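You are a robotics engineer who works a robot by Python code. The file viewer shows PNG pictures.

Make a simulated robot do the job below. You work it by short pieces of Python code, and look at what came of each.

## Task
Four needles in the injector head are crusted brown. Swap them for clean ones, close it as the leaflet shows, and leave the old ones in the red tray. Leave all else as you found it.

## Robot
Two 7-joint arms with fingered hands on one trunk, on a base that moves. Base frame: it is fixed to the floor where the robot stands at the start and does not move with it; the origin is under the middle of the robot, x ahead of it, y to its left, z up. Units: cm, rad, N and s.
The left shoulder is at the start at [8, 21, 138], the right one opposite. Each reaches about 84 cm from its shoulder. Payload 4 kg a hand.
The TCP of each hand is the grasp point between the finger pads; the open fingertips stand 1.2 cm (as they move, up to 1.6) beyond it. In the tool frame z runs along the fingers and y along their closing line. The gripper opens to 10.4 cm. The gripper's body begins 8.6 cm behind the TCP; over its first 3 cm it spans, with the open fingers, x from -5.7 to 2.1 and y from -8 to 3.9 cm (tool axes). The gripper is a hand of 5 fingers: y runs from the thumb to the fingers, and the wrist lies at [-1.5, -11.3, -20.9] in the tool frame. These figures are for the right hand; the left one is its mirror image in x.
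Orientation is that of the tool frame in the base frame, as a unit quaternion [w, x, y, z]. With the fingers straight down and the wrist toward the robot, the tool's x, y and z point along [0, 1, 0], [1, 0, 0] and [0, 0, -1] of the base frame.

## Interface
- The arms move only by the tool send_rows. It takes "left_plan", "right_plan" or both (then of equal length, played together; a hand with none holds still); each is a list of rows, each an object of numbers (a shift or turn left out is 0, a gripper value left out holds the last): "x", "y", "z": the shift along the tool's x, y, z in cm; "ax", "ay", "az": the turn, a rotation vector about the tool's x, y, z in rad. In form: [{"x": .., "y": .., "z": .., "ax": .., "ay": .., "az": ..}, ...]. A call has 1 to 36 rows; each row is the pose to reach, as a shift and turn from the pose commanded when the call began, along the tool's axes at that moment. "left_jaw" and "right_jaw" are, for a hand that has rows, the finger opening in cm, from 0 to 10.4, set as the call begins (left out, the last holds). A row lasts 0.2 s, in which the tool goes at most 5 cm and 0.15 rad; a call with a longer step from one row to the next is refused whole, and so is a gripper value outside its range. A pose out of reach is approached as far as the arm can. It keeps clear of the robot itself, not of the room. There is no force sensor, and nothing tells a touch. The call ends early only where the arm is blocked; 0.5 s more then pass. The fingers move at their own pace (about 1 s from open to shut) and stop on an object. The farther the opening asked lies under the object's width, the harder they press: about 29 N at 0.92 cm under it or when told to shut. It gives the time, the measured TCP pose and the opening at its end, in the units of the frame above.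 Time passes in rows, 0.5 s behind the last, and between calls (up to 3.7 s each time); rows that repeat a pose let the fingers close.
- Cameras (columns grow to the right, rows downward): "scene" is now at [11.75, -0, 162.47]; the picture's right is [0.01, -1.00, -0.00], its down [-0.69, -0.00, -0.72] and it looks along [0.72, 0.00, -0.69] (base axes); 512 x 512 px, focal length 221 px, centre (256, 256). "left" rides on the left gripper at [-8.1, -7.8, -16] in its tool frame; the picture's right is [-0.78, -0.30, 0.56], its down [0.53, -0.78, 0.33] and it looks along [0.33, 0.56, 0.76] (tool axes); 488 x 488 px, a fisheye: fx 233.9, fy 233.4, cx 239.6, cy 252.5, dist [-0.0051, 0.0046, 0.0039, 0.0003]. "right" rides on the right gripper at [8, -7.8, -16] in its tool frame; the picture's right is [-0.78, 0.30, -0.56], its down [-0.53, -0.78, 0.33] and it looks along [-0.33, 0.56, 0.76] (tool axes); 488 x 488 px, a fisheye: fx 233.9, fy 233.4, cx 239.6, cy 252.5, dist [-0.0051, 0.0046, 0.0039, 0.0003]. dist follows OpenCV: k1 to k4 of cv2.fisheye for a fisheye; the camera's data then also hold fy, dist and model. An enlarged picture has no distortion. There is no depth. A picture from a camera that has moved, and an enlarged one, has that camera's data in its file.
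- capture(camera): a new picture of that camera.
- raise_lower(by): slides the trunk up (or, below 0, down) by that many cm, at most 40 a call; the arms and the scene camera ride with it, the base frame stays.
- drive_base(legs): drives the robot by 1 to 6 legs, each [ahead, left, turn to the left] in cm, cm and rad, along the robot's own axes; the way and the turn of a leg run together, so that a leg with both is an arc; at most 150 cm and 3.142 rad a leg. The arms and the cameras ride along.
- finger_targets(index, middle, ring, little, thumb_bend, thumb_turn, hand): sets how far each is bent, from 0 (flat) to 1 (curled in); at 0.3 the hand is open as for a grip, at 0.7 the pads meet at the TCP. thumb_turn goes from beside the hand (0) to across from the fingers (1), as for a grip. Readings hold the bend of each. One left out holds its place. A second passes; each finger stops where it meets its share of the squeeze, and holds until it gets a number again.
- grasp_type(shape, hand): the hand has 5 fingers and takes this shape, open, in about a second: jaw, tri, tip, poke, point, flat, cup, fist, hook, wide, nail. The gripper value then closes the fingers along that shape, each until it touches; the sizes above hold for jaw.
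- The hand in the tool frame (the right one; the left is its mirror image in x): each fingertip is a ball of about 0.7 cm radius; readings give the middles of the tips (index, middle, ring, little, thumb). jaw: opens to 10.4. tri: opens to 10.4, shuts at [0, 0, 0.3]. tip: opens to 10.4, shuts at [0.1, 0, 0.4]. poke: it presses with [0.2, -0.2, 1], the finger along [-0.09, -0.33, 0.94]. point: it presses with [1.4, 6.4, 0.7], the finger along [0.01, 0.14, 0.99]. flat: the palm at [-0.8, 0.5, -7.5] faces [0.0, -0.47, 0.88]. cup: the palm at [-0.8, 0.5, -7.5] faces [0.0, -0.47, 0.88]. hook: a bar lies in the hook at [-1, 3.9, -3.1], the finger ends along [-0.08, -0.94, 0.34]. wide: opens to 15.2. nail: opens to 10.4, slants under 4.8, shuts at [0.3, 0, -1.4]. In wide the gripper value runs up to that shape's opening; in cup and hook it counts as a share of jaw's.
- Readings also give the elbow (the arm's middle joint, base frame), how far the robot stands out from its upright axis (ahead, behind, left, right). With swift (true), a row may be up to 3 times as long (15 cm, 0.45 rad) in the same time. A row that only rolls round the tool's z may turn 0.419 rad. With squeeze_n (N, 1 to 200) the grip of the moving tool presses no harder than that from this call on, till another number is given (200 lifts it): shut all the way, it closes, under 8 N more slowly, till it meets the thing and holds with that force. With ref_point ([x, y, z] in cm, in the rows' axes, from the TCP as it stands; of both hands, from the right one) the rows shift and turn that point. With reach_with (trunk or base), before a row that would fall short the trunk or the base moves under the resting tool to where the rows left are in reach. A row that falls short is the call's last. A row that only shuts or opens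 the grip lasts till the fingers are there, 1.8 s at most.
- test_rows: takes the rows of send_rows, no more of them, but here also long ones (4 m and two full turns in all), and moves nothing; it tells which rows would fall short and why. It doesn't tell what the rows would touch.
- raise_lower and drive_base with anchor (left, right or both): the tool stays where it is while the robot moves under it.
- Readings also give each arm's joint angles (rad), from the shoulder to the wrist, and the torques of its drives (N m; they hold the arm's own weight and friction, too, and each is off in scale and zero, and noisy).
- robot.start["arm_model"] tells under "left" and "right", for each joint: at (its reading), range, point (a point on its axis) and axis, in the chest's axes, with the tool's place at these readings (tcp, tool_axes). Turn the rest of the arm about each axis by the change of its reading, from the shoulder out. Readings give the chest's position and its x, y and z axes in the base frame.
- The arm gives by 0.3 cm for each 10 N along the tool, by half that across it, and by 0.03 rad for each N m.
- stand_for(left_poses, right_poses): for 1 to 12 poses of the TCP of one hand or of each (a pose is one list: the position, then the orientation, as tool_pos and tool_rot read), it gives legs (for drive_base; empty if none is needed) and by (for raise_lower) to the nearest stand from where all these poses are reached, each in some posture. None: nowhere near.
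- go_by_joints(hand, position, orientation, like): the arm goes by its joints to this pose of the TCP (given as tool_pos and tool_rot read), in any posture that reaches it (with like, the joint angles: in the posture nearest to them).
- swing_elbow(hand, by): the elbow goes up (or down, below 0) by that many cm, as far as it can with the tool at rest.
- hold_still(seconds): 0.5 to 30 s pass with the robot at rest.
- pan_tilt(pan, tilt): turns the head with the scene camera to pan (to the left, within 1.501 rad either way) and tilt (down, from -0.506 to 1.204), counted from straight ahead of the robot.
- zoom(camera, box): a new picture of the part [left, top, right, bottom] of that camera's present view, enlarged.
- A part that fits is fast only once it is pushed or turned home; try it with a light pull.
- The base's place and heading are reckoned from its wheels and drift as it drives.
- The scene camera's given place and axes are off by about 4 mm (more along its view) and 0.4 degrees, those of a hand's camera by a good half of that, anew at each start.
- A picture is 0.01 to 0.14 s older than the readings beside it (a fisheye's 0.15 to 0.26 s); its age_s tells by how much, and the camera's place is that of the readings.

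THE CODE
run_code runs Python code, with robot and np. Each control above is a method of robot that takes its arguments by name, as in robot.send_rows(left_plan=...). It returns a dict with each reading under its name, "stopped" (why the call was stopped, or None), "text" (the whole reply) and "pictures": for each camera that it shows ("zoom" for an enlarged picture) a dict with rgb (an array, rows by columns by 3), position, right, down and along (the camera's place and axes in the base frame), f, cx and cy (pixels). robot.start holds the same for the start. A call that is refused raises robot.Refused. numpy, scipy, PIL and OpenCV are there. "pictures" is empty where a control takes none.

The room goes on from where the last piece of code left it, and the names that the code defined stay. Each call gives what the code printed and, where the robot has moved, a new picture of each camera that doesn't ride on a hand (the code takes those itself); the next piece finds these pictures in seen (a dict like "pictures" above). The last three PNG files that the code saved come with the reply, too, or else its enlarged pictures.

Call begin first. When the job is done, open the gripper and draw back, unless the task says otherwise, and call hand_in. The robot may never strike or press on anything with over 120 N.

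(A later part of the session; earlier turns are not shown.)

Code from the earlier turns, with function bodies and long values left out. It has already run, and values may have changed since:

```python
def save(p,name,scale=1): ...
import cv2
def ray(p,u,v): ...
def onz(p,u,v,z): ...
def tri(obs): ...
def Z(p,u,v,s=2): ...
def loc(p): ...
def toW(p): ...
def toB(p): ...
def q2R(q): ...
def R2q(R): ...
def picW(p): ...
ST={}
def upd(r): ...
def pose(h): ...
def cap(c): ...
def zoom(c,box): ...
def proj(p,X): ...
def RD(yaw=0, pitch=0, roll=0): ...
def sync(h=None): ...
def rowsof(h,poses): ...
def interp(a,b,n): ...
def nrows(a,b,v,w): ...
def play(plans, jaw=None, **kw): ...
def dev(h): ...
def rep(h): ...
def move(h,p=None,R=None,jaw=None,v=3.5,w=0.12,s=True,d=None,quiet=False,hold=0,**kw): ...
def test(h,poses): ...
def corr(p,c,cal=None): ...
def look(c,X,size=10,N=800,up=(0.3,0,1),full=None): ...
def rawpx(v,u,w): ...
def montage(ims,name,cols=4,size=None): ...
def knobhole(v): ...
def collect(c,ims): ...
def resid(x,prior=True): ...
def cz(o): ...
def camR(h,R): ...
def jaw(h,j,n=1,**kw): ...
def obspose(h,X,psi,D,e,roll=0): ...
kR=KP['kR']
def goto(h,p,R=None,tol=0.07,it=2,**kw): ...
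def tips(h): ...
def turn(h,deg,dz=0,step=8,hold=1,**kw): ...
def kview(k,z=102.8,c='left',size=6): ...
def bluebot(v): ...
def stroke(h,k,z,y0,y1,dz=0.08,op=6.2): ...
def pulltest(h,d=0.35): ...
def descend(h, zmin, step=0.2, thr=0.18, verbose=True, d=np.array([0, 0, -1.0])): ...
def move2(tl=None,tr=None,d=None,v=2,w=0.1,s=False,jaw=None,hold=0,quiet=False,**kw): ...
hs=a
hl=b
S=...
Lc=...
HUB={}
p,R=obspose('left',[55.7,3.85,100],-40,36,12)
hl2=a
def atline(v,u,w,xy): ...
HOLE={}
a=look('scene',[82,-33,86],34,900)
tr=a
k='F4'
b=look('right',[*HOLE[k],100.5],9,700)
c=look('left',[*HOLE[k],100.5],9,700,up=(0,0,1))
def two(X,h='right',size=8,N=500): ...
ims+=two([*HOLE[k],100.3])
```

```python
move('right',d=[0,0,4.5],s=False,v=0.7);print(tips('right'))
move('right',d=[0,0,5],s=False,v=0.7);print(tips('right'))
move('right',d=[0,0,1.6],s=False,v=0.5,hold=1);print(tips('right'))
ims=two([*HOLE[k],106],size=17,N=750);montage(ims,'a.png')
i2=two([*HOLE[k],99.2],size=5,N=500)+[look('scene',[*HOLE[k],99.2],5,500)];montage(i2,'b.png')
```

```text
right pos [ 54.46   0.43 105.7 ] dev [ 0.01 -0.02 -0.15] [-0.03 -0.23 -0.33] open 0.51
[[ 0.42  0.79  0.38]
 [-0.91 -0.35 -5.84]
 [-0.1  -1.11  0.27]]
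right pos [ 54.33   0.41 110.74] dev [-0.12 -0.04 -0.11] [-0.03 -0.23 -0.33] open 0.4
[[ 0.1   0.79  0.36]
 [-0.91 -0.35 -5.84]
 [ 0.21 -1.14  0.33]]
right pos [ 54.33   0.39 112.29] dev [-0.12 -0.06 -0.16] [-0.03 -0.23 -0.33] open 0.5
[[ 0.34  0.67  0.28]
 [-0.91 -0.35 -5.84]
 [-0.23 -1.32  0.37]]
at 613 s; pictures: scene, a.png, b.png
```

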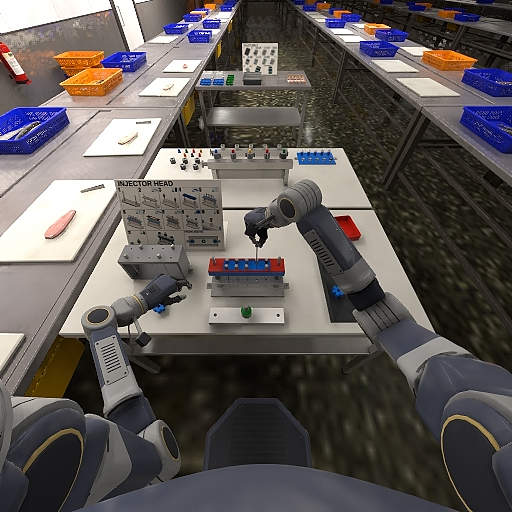

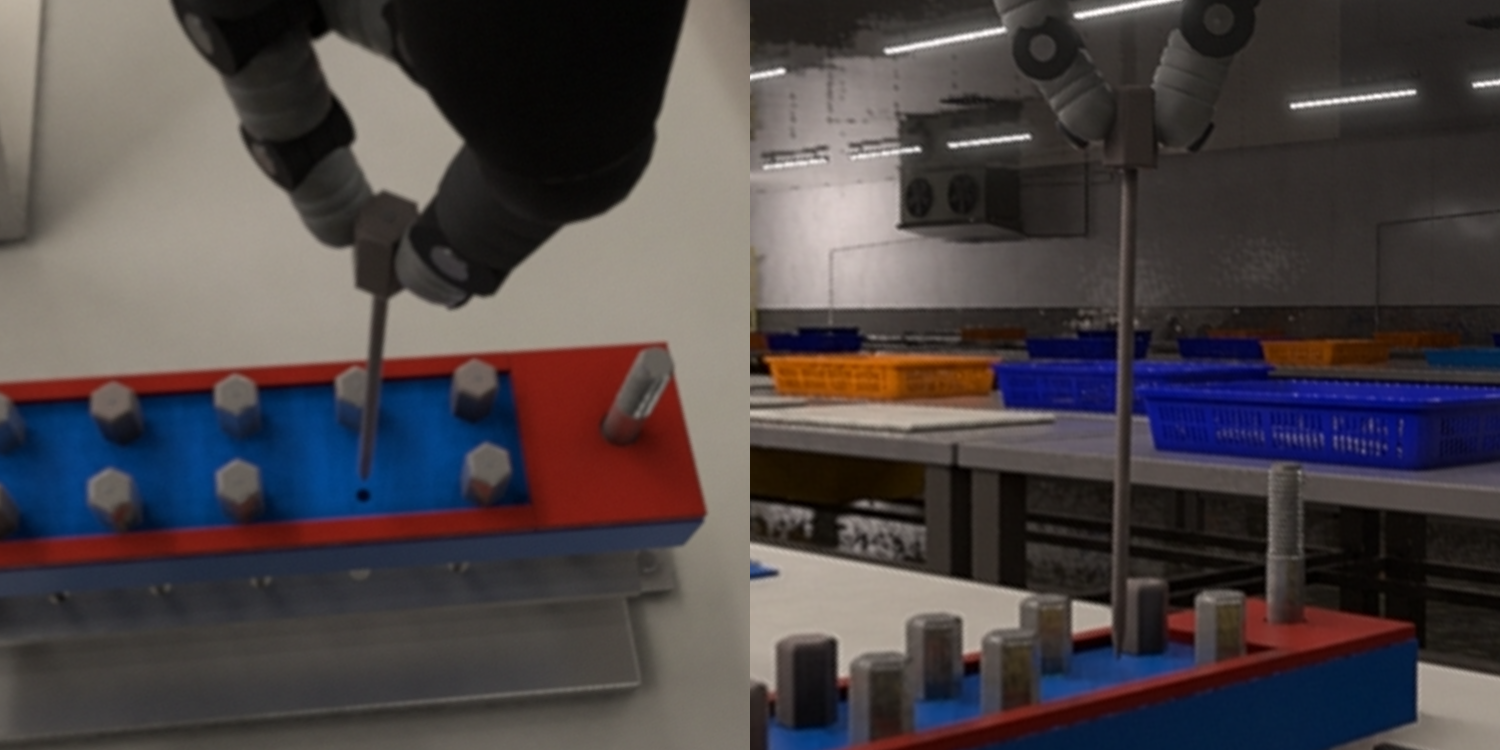

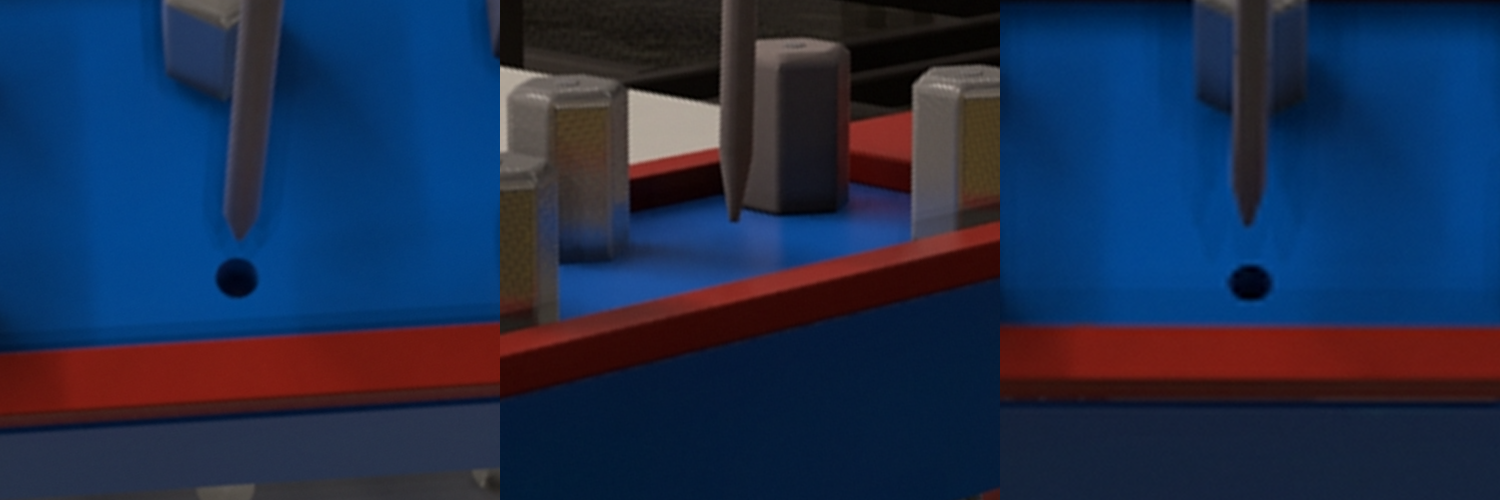

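```python
move('right',d=[0,0,7],s=False,v=2,squeeze_n=10)
move('left',[44,32,112],RD(-10,25));move('left',[46,38,128],RD(0,25))
move('right',[62,-20,130],RD(8,15),w=0.1)
print(tips('right'),ST['right_opening'])
r=upd(robot.raise_lower(by=-24));sync();rep('right');rep('left');print(toW(ST['left_elbow']),toW(ST['right_elbow']),ST['trunk travel left (down, up)'])
Rt=RD(8,28,-22);print(Rt[:,2])
hub0=np.array([80.5,-31,100]);
print(test('right',[(np.array([78,-31,106]),Rt),(hub0,Rt),(np.array([81.5,-30,94]),Rt),(np.array([83,-28.5,88.5]),Rt)]))
p,R=pose('right');a=look('right',p+R[:,2]*6,17,700);save(a,'a.png')
```

```text
right pos [ 54.23   0.54 119.35] dev [-0.22  0.09 -0.1 ] [-0.03 -0.23 -0.33] open 0.5
left pos [ 43.93  31.91 111.88] dev [-0.07 -0.09 -0.12] [-0.01 -0.21  0.23] open 2.21
left pos [ 46.02  37.98 128.08] dev [ 0.02 -0.02  0.08] [-0.35  0.27 -0.03] open 2.21
right pos [ 61.79 -20.26 130.07] dev [-0.21 -0.26  0.07] [-0.07  0.07 -0.04] open 0.5
[[ 0.31  0.78  0.4 ]
 [-0.91 -0.35 -5.84]
 [ 0.17 -1.23  0.48]] 0.5
right pos [ 61.57 -20.24 105.95] dev [0. 0. 0.] [0. 0. 0.] open 0.5
left pos [ 45.99  37.94 104.21] dev [0. 0. 0.] [0. 0. 0.] open 2.21
[27.59 25.02 92.26] [ 30.41 -32.94  99.  ] [-51.5, 32.5]
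[ 0.51 -0.26 -0.82]
every row is in reach
right fingertips at the last pose, as now bent (base frame): [[126.5, -42.4, 88.6], [123.4, -39.9, 93.5], [122.4, -40.8, 94.7], [121.7, -41.6, 95.5], [124.6, -41.9, 87.7]]
at 623 s; pictures: scene, a.png
```

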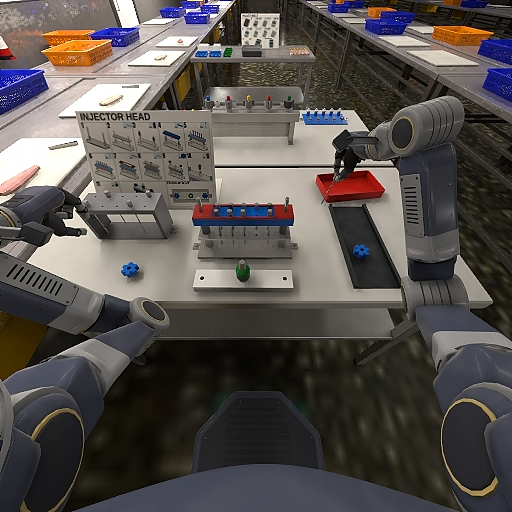

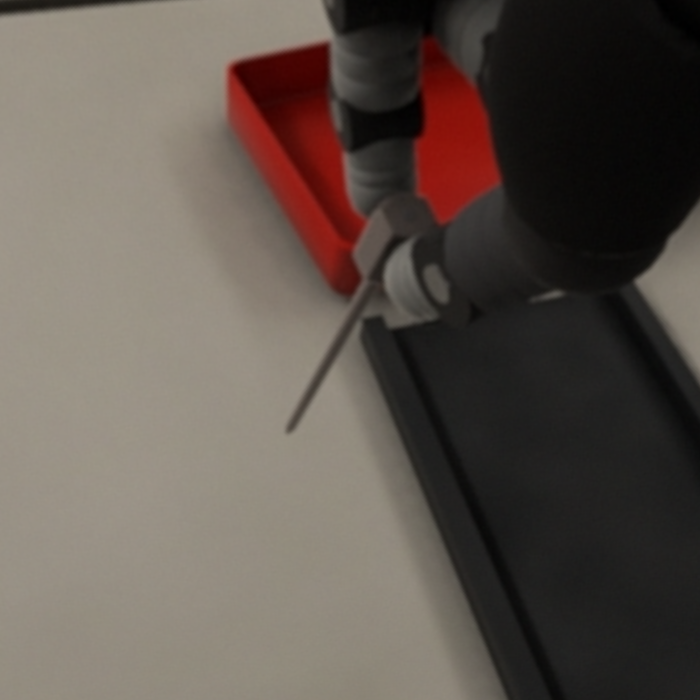

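```python
def mark(v,Xs,col=(0,255,0),r=6):
    im=(v['rgb']).copy()
    for X in Xs:
        u=proj(v,X);cv2.circle(im,(int(round(u[0]*16)),int(round(u[1]*16))),r*16,col,1,cv2.LINE_AA,4)
    return im
p,R=pose('right');a=look('right',p+R[:,2]*6,17,700);b=look('scene',p+R[:,2]*6,20,700,up=(0,0,1))
pts=[p+R[:,2]*0.33,p+R[:,2]*12.9]
montage([mark(a,pts),mark(b,pts)],'a.png');print(tips('right'))
```

```text
[[ 0.12  0.73  0.43]
 [-0.91 -0.35 -5.84]
 [ 0.17 -1.23  0.48]]
at 623 s; pictures: a.png
```

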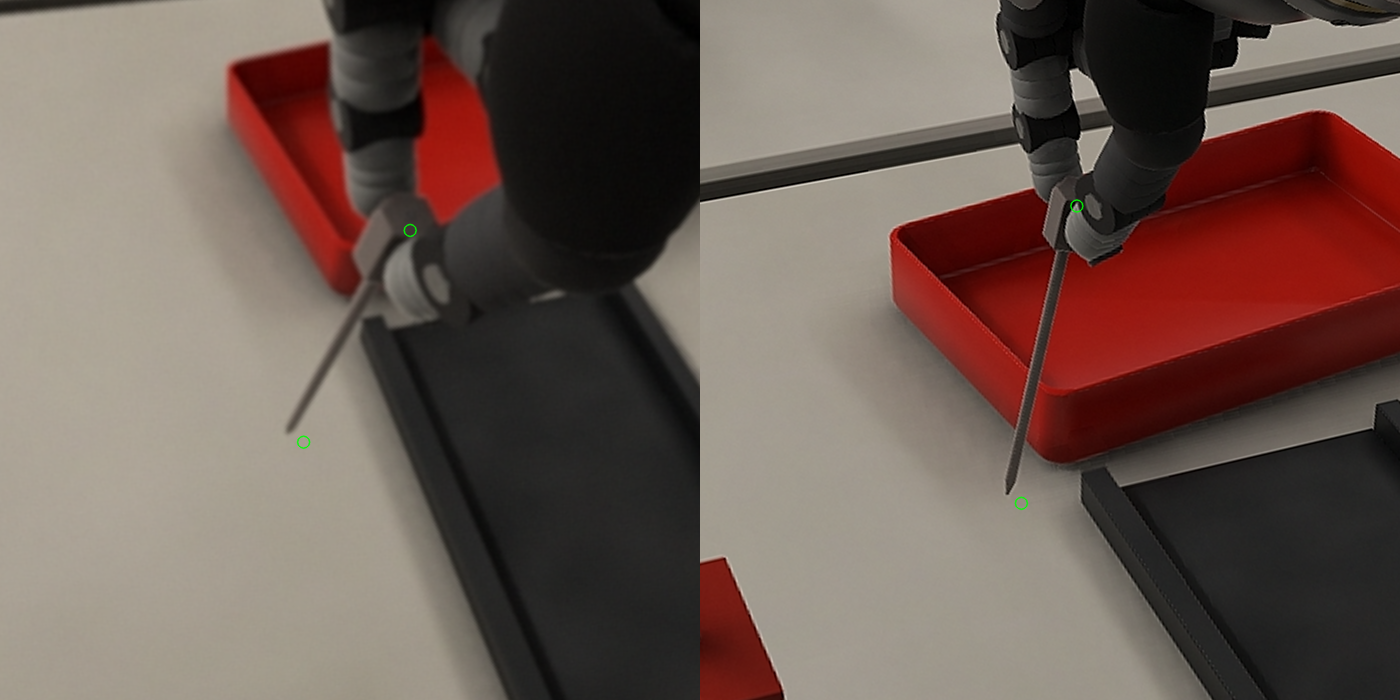

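```python
def laypath(T,yaw=-10,zend=88.4):
    Rt=RD(yaw,28,-22);T=np.array(T,float);ps=[]
    for ph in np.radians(np.arange(0,80,4)):
        d=Rt[:,2]*np.cos(ph)-Rt[:,0]*np.sin(ph)
        p=T-12.6*d-Rt[:,2]*0.33
        if p[2]<zend: break
        ps.append((p,Rt))
    return ps
ps=laypath([87.3,-40.5,85.3]);print(ps[0][0],ps[-1][0],len(ps))
print(test('right',[(ps[0][0]+[0,0,8],ps[0][1])]+ps[::3]))
move('right',ps[0][0]+[0,0,8],ps[0][1],w=0.1,v=2.5)
move('right',ps[0][0]+[0,0,0.6],ps[0][1],v=1.5)
ims=[look('scene',[84,-35,89],26,600,up=(0,0,1)),look('right',[84,-35,89],22,600)]
sync();play({'right':ps[:7]});rep('right')
ims+=[look('scene',[84,-35,89],26,600,up=(0,0,1)),look('right',[84,-35,89],22,600)]
montage(ims,'a.png',2)
```

```text
[ 82.06 -35.23  95.89] [ 85.26 -28.38  88.96] 13
every row is in reach
right fingertips at the last pose, as now bent (base frame): [[128.3, -43.8, 89.0], [126.1, -40.4, 94.0], [124.9, -41.0, 95.1], [124.0, -41.5, 96.0], [126.7, -42.7, 88.1]]
right pos [ 82.13 -35.08 104.  ] dev [0.06 0.15 0.11] [-0.15  0.16  0.27] open 0.61
right pos [ 82.19 -35.21  96.3 ] dev [ 0.12  0.02 -0.19] [ 0.29 -0.14 -0.27] open 0.61
right pos [ 83.26 -30.93  93.19] dev [-0.07  0.07  0.12] [-0.29 -0.19  0.1 ] open 0.66
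at 630 s; pictures: scene, a.png
```

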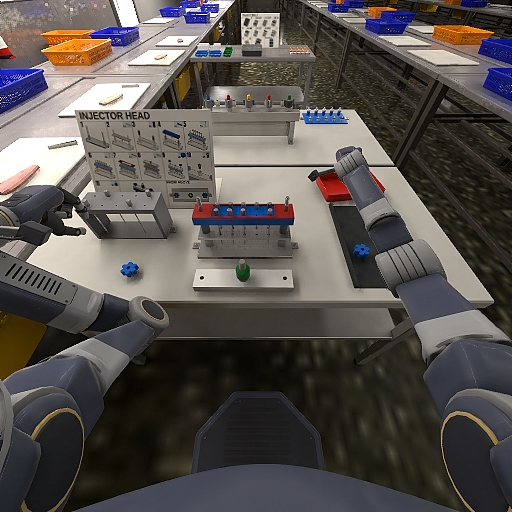

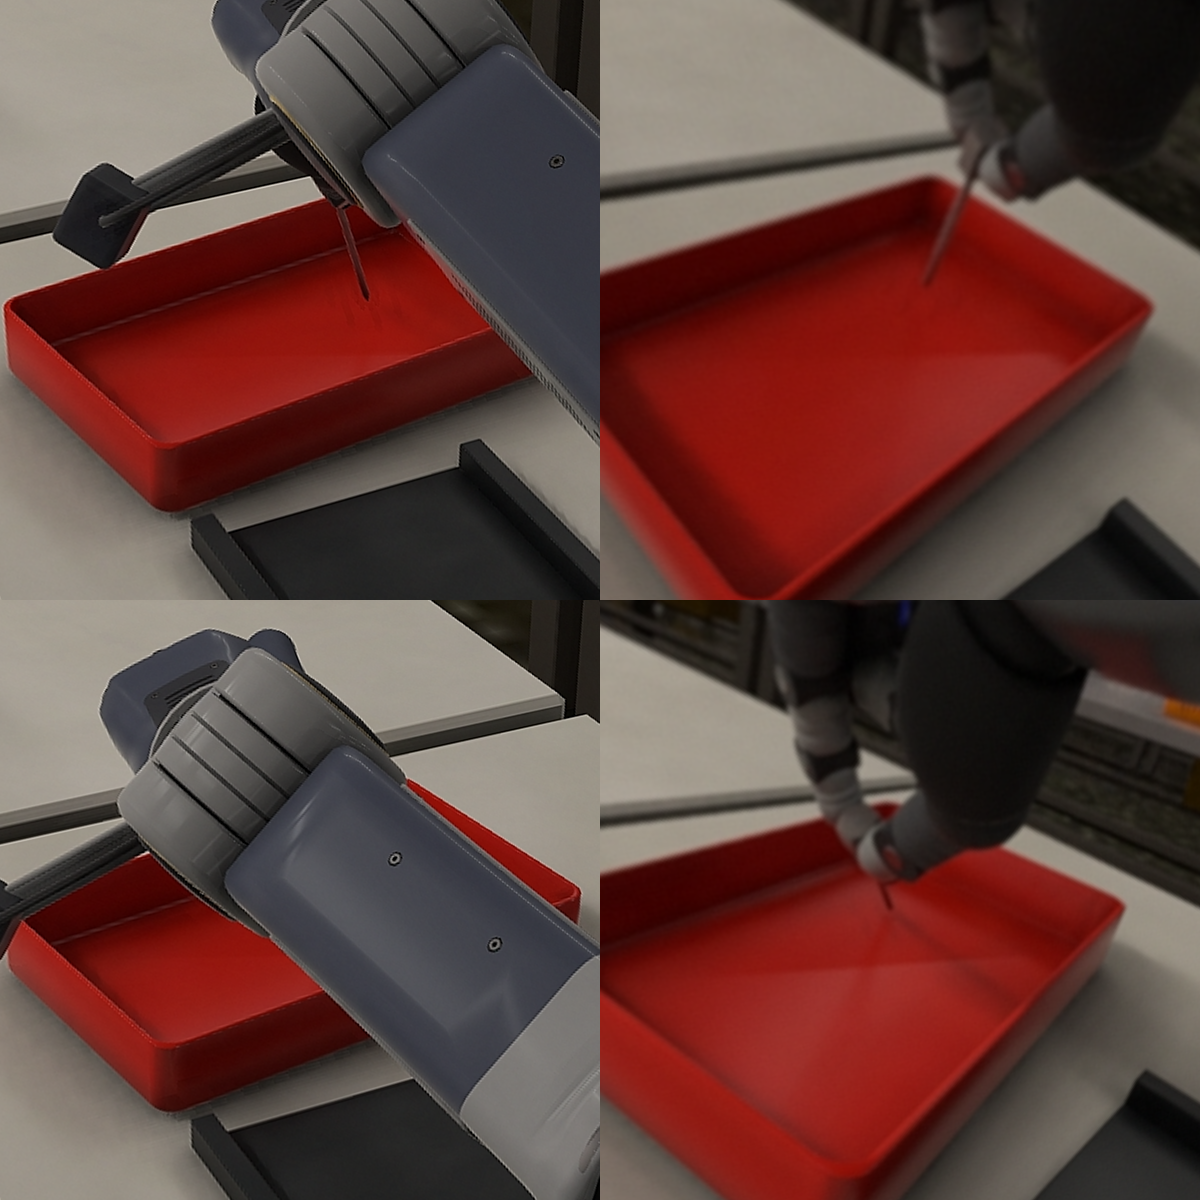

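```python
play({'right':ps[7:]+[ps[-1]]});rep('right')
ims=[look('right',[84,-35,87],22,600)]
jaw('right',3.0,5)
ims+=[look('right',[84,-35,87],22,600)]
move('right',d=[-1,0,8],v=2)
move('right',[62,-22,106],RD(8,15),jaw=2.0)
ims+=[look('scene',[85,-35,87],26,600,up=(0,0,1))]
montage(ims,'a.png',3)
```

```text
right pos [ 85.21 -28.48  89.05] dev [-0.05 -0.1   0.09] [-0.29 -0.19  0.1 ] open 0.53
right pos [ 84.38 -28.45  96.87] dev [ 0.15  0.04 -0.18] [0. 0. 0.] open 3.0
right pos [ 62.08 -21.98 106.22] dev [0.08 0.02 0.22] [ 0.01  0.09 -0.6 ] open 1.78
at 639 s; pictures: scene, a.png
```

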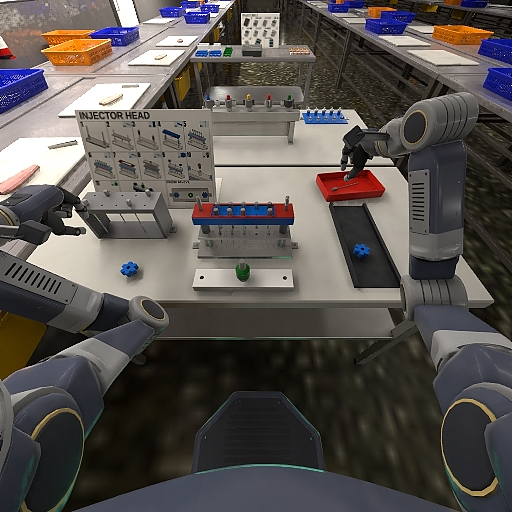

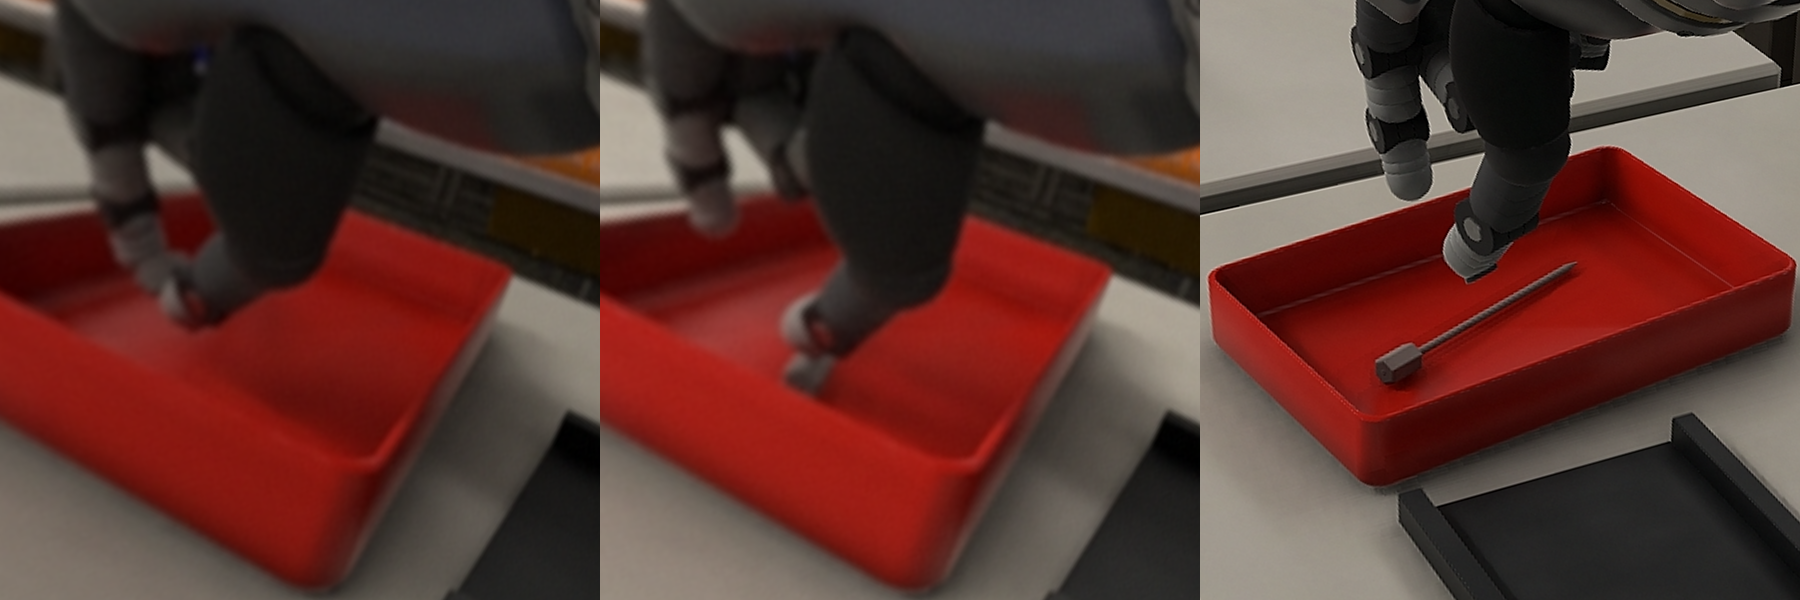

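```python
def trunk(by):
    r=upd(robot.raise_lower(by=by));sync();print('trunk',ST['trunk travel left (down, up)'],pose('left')[0],pose('right')[0])
def pull(k,yaw=37):
    X=[*HOLE[k],100.3]
    move('right',[*HOLE[k],112],RD(yaw),jaw=2.0)
    goto('right',[*HOLE[k],102.3],RD(yaw),v=2)
    goto('right',[*HOLE[k],100.35],RD(yaw),v=0.7)
    ims=[look('right',X,8,500)]
    jaw('right',0,6,squeeze_n=12);print(tips('right').ravel(),ST['right_opening'])
    ims+=[look('right',X,8,500)]
    move('right',d=[0,0,1],s=False,v=0.3)
    move('right',d=[0,0,11.2],s=False,v=0.8,hold=1);print(tips('right').ravel(),ST['right_opening'])
    ims+=[look('right',[*HOLE[k],106],17,500)]
    move('right',d=[0,0,7],s=False,v=2,squeeze_n=10)
    montage(ims,'a.png',3)
def lay(T):
    move('right',[62,-20,130],RD(8,15),w=0.1)
    trunk(-24)
    p,R=pose('right');ims=[mark(look('right',p+R[:,2]*6,17,500),[p+R[:,2]*12.9])]
    ps=laypath(T)
    move('right',ps[0][0]+[0,0,8],ps[0][1],w=0.1,v=2.5)
    move('right',ps[0][0]+[0,0,0.6],ps[0][1],v=1.5)
    ims+=[look('right',[84,-35,89],22,500)]
    sync();play({'right':ps+[ps[-1]]});rep('right')
    jaw('right',3.0,5)
    move('right',d=[-1,0,8],v=2)
    move('right',[62,-18,106],RD(8,15),jaw=2.0)
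    ims+=[look('scene',[85,-35,87],26,500,up=(0,0,1))]
    montage(ims,'b.png',3)
trunk(24)
pull('B5')
```

```text
trunk [-75.5, 8.5] [ 46.04  37.95 128.06] [ 62.1  -21.97 130.26]
right pos [ 56.87  -2.88 112.01] dev [-0.17  0.07  0.01] [ 0.23 -0.04  0.23] open 1.78
right pos [ 56.91  -2.95 102.29] dev [-0.13 -0.   -0.01] [0.13 0.09 0.16] open 1.78
right pos [ 56.9   -2.85 100.5 ] dev [-0.14  0.1   0.15] [-0.13 -0.09 -0.17] open 1.96
[ 0.4   0.97  0.58 -0.93 -0.3  -5.82  0.13 -1.04  0.31] 0.35
right pos [ 56.91  -2.97 101.08] dev [-0.13 -0.02 -0.27] [-0.15 -0.21  0.23] open 0.36
right pos [ 56.73  -3.02 112.28] dev [-0.31 -0.07 -0.27] [-0.02 -0.11  0.23] open 0.4
[ 0.4   0.97  0.58 -0.9  -0.16 -5.96  0.43 -1.06  0.27] 0.4
right pos [ 56.78  -3.08 119.4 ] dev [-0.26 -0.13 -0.15] [-0.02 -0.11  0.23] open 0.38
at 657 s; pictures: scene, a.png
```

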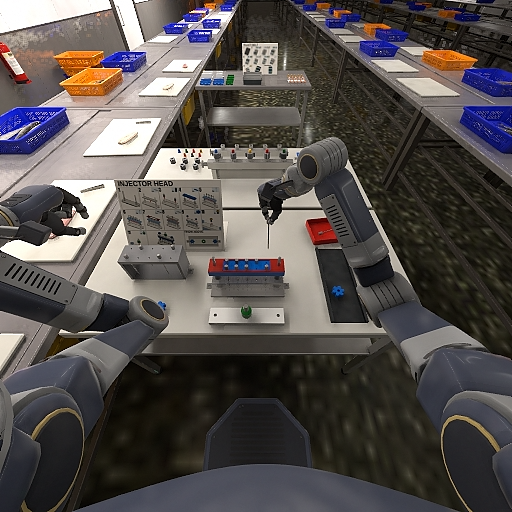

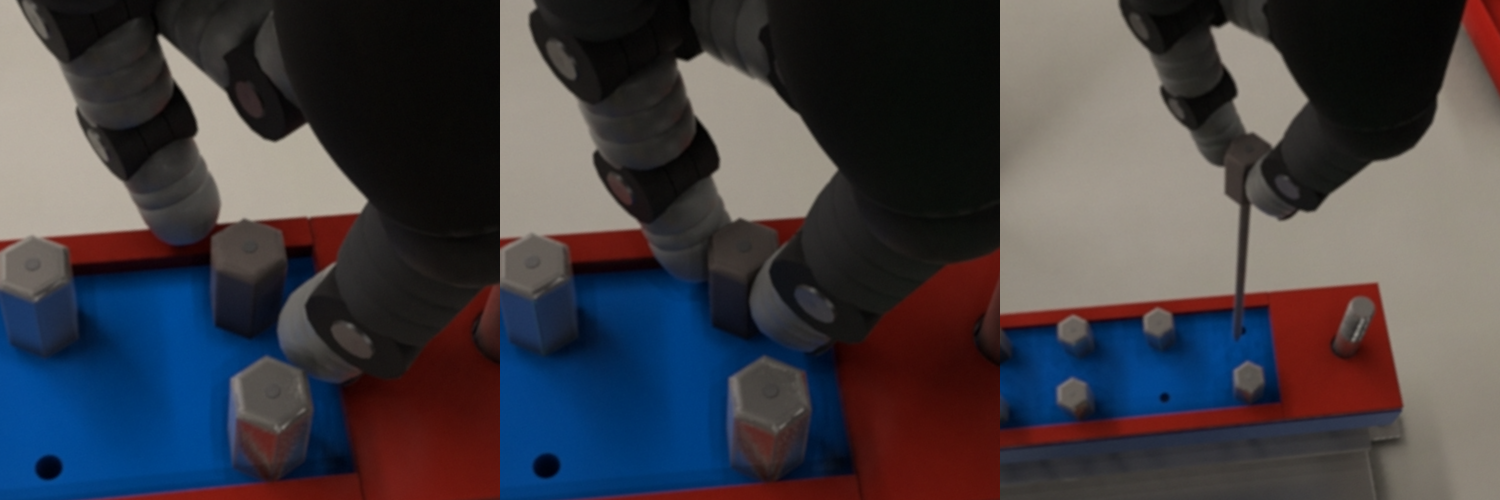

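```python
lay([89.0,-40.3,85.3])
```

```text
right pos [ 62.07 -19.96 129.82] dev [ 0.07  0.04 -0.18] [ 0.2   0.34 -0.16] open 0.48
trunk [-51.5, 32.5] [ 45.81  38.02 104.1 ] [ 62.02 -19.95 106.01]
right pos [ 83.91 -35.1  103.81] dev [ 0.14 -0.06 -0.08] [0.18 0.1  0.03] open 0.52
right pos [ 83.82 -35.03  96.75] dev [0.05 0.   0.26] [ 0.14 -0.03 -0.06] open 0.52
right pos [ 85.65 -29.25  91.07] dev [-1.31 -1.06  2.11] [-0.66 -0.   -0.13] open 0.49
right pos [ 84.71 -29.35  99.14] dev [ 0.07 -0.13  0.1 ] [-0.01  0.03  0.1 ] open 3.23
right pos [ 61.68 -18.11 105.76] dev [-0.32 -0.11 -0.24] [-0.   -0.24  0.38] open 1.88
at 677 s; pictures: scene, b.png
```

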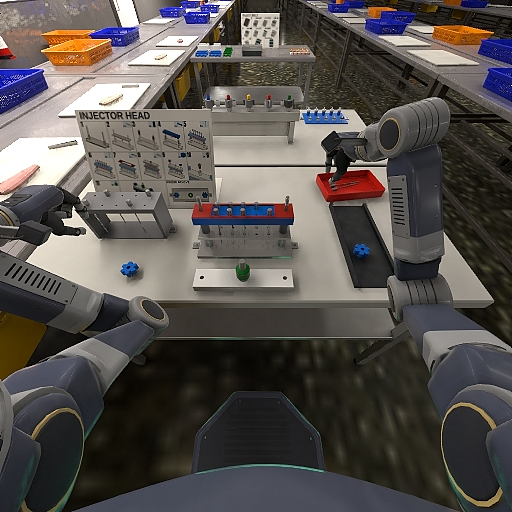

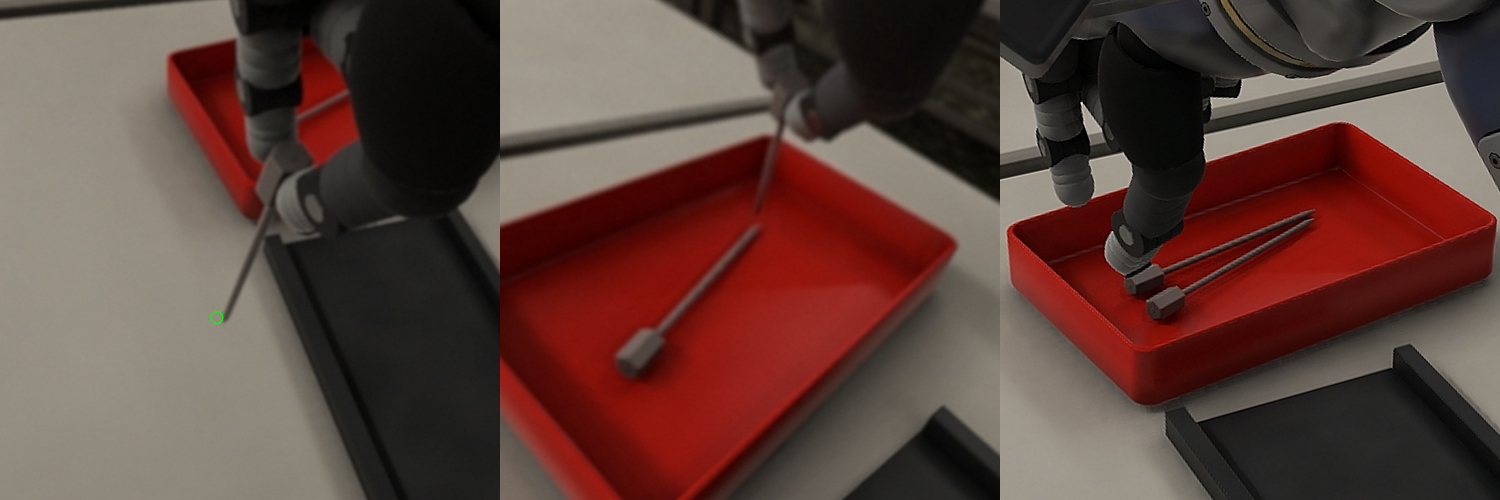

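```python
trunk(24)
pull('B2')
```

```text
trunk [-75.5, 8.5] [ 46.05  37.88 128.06] [ 61.7  -18.03 129.75]
right pos [ 57.25   7.05 112.21] dev [ 0.18 -0.2   0.21] [-0.09  0.13 -0.09] open 1.88
right pos [ 56.95   7.54 102.16] dev [-0.12  0.29 -0.14] [-0.28  0.4  -0.01] open 1.88
right pos [ 57.13   7.33 100.4 ] dev [0.06 0.08 0.05] [ 0.25  0.07 -0.09] open 1.9
[ 0.08  1.25  0.26 -0.83 -0.28 -5.81 -0.01 -0.9   0.21] 1.41
right pos [ 57.1    7.31 101.34] dev [ 0.03  0.06 -0.01] [ 0.04  0.23 -0.01] open 1.26
right pos [ 57.12   7.28 112.56] dev [0.05 0.03 0.01] [0.13 0.09 0.07] open 1.22
[ 0.11  1.3   0.27 -0.78 -0.17 -5.86  0.09 -0.94  0.21] 1.22
right pos [ 57.28   7.28 119.43] dev [ 0.21  0.03 -0.12] [ 0.15  0.21 -0.01] open 0.99
at 696 s; pictures: scene, a.png
```

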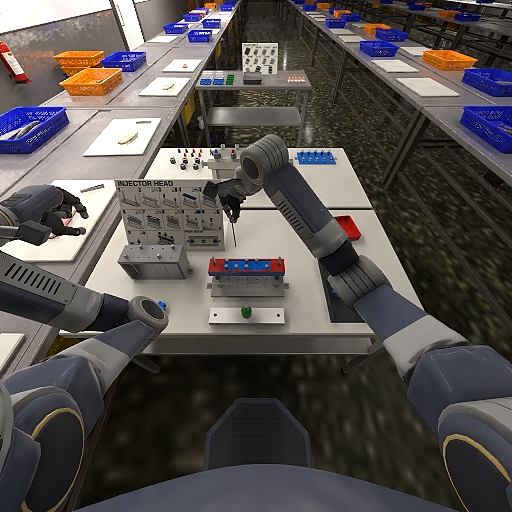

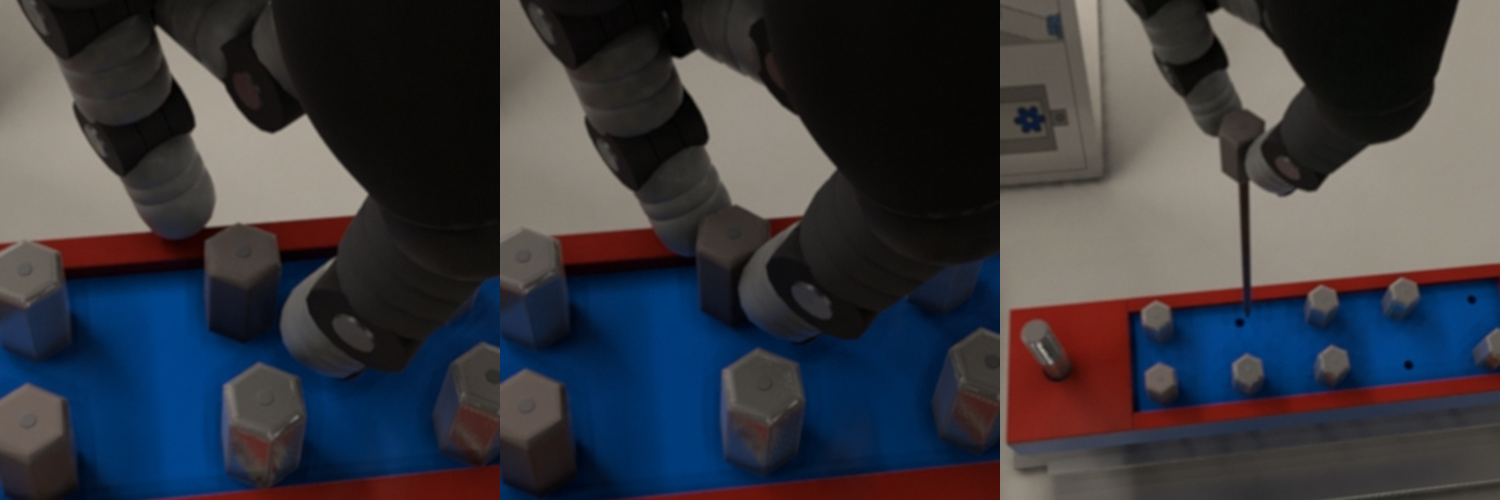

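```python
jaw('right',0,5,squeeze_n=10);print(tips('right').ravel(),ST['right_opening'])
lay([85.2,-41.0,85.3])
```

```text
[ 0.09  1.25  0.44 -0.82 -0.25 -5.62  0.   -0.93  0.31] 0.99
right pos [ 61.76 -19.86 130.48] dev [-0.24  0.14  0.48] [-0.3  -0.2  -0.17] open 1.01
trunk [-51.5, 32.5] [ 45.96  37.95 104.21] [ 61.62 -20.05 106.24]
right pos [ 79.99 -35.62 104.01] dev [0.02 0.12 0.12] [0.13 0.15 0.28] open 0.95
right pos [ 80.03 -35.73  96.45] dev [ 0.06  0.   -0.04] [-0.13  0.11 -0.25] open 0.89
right pos [ 83.26 -28.97  88.99] dev [ 0.1  -0.09  0.03] [-0.06 -0.45  0.21] open 0.85
right pos [ 82.19 -28.87  97.14] dev [-0.06  0.13  0.16] [0. 0. 0.] open 2.88
right pos [ 62.18 -17.85 106.05] dev [0.18 0.15 0.05] [ 0.13  0.23 -0.01] open 2.01
at 718 s; pictures: scene, b.png
```

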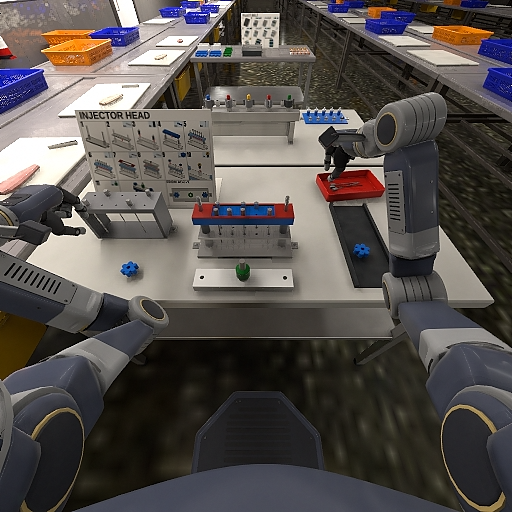

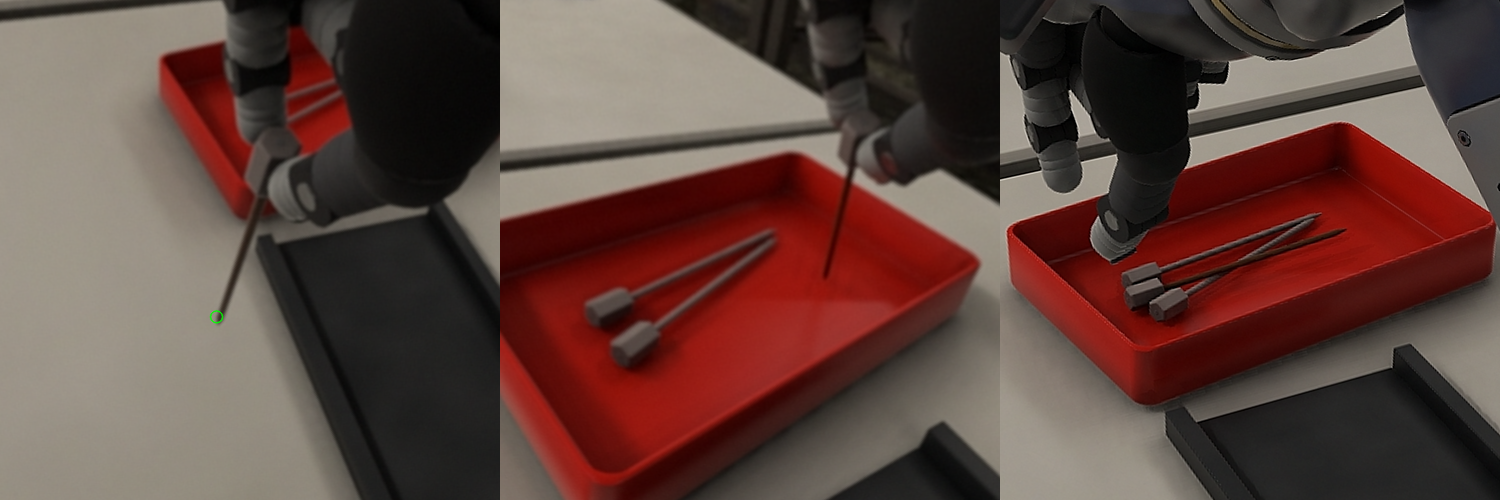

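```python
trunk(24)
pull('F1')
```

```text
trunk [-75.5, 8.5] [ 46.17  37.89 128.02] [ 62.15 -17.89 129.9 ]
right pos [ 54.54  10.63 112.04] dev [ 0.06 -0.02  0.04] [-0.25 -0.07 -0.17] open 2.01
right pos [ 54.47  10.63 102.26] dev [-0.01 -0.02 -0.04] [ 0.13  0.09 -0.17] open 2.01
right pos [ 54.53  10.64 100.38] dev [ 0.05 -0.01  0.03] [ 0.07 -0.25 -0.09] open 2.01
[ 0.24  0.93  0.44 -0.89 -0.44 -5.5   0.04 -1.29  0.31] 0.6
right pos [ 54.57  10.65 101.3 ] dev [ 0.09  0.   -0.05] [ 0.07 -0.25 -0.09] open 0.57
right pos [ 54.54  10.61 112.58] dev [ 0.06 -0.04  0.03] [ 0.07 -0.25 -0.09] open 0.54
[ 0.24  0.93  0.44 -0.94 -0.19 -5.86  0.08 -1.2   0.34] 0.54
right pos [ 54.39  10.46 119.49] dev [-0.09 -0.19 -0.06] [ 0.07 -0.25 -0.09] open 0.57
at 735 s; pictures: scene, a.png
```

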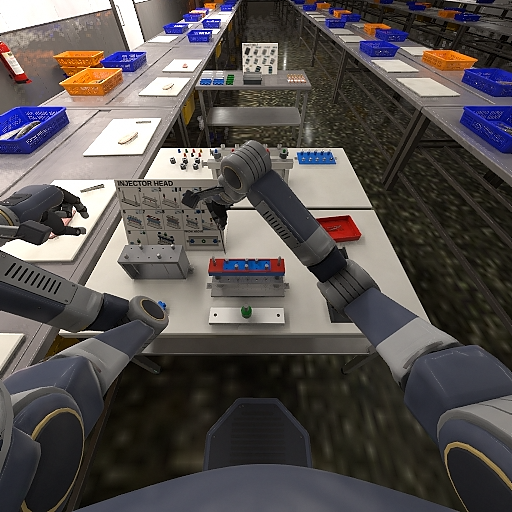

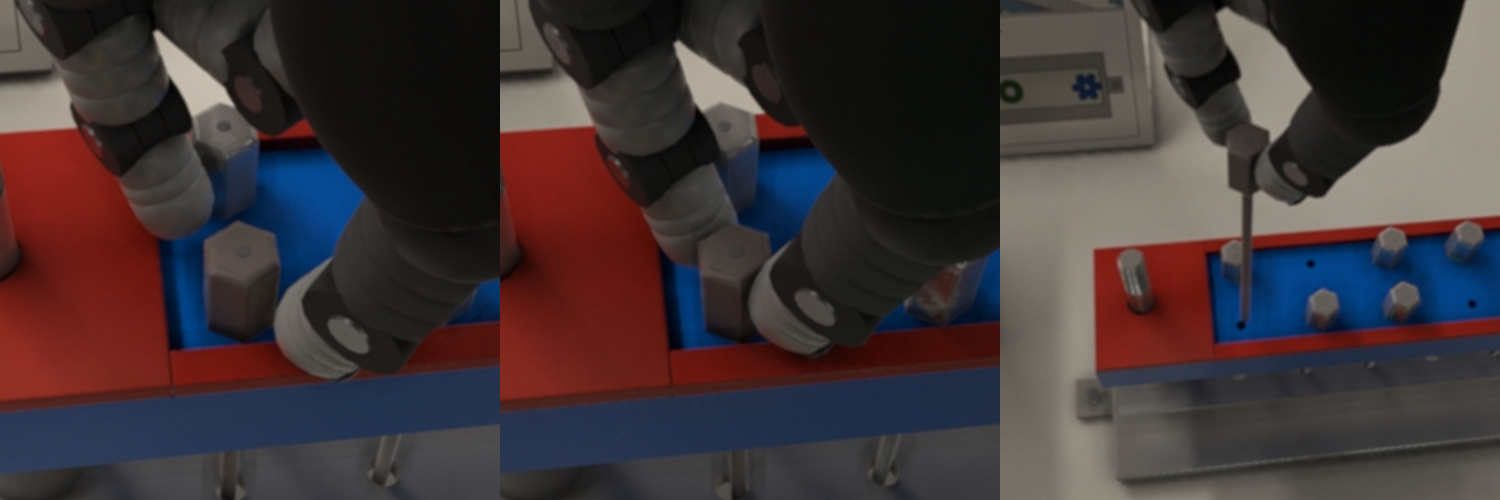

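```python
lay([83.6,-42.0,85.3])
a=look('scene',[55.75,3.85,95],24,1100,up=(0,0,1));save(a,'a.png')
b=look('scene',[62,39.3,95],26,1100,up=(0,0,1));save(b,'c.png');rk1=b
```

```text
right pos [ 62.14 -19.93 130.03] dev [0.14 0.07 0.03] [-0.05  0.17  0.22] open 0.63
trunk [-51.5, 32.5] [ 45.96  37.85 104.24] [ 62.01 -19.91 106.16]
right pos [ 78.43 -36.83 103.73] dev [ 0.06 -0.1  -0.16] [-0.04  0.05 -0.22] open 0.0
right pos [ 78.39 -36.68  96.48] dev [ 0.02  0.05 -0.01] [-0.23 -0.12 -0.34] open 0.0
right pos [ 81.56 -29.75  89.01] dev [0.   0.13 0.05] [0.24 0.06 0.21] open 0.0
right pos [ 80.58 -29.83  97.09] dev [ 0.03 -0.06  0.07] [0. 0. 0.] open 2.87
right pos [ 61.93 -18.13 106.13] dev [-0.07 -0.13  0.13] [-0.34 -0.46  0.24] open 1.91
at 754 s; pictures: scene, b.png, a.png, c.png
```

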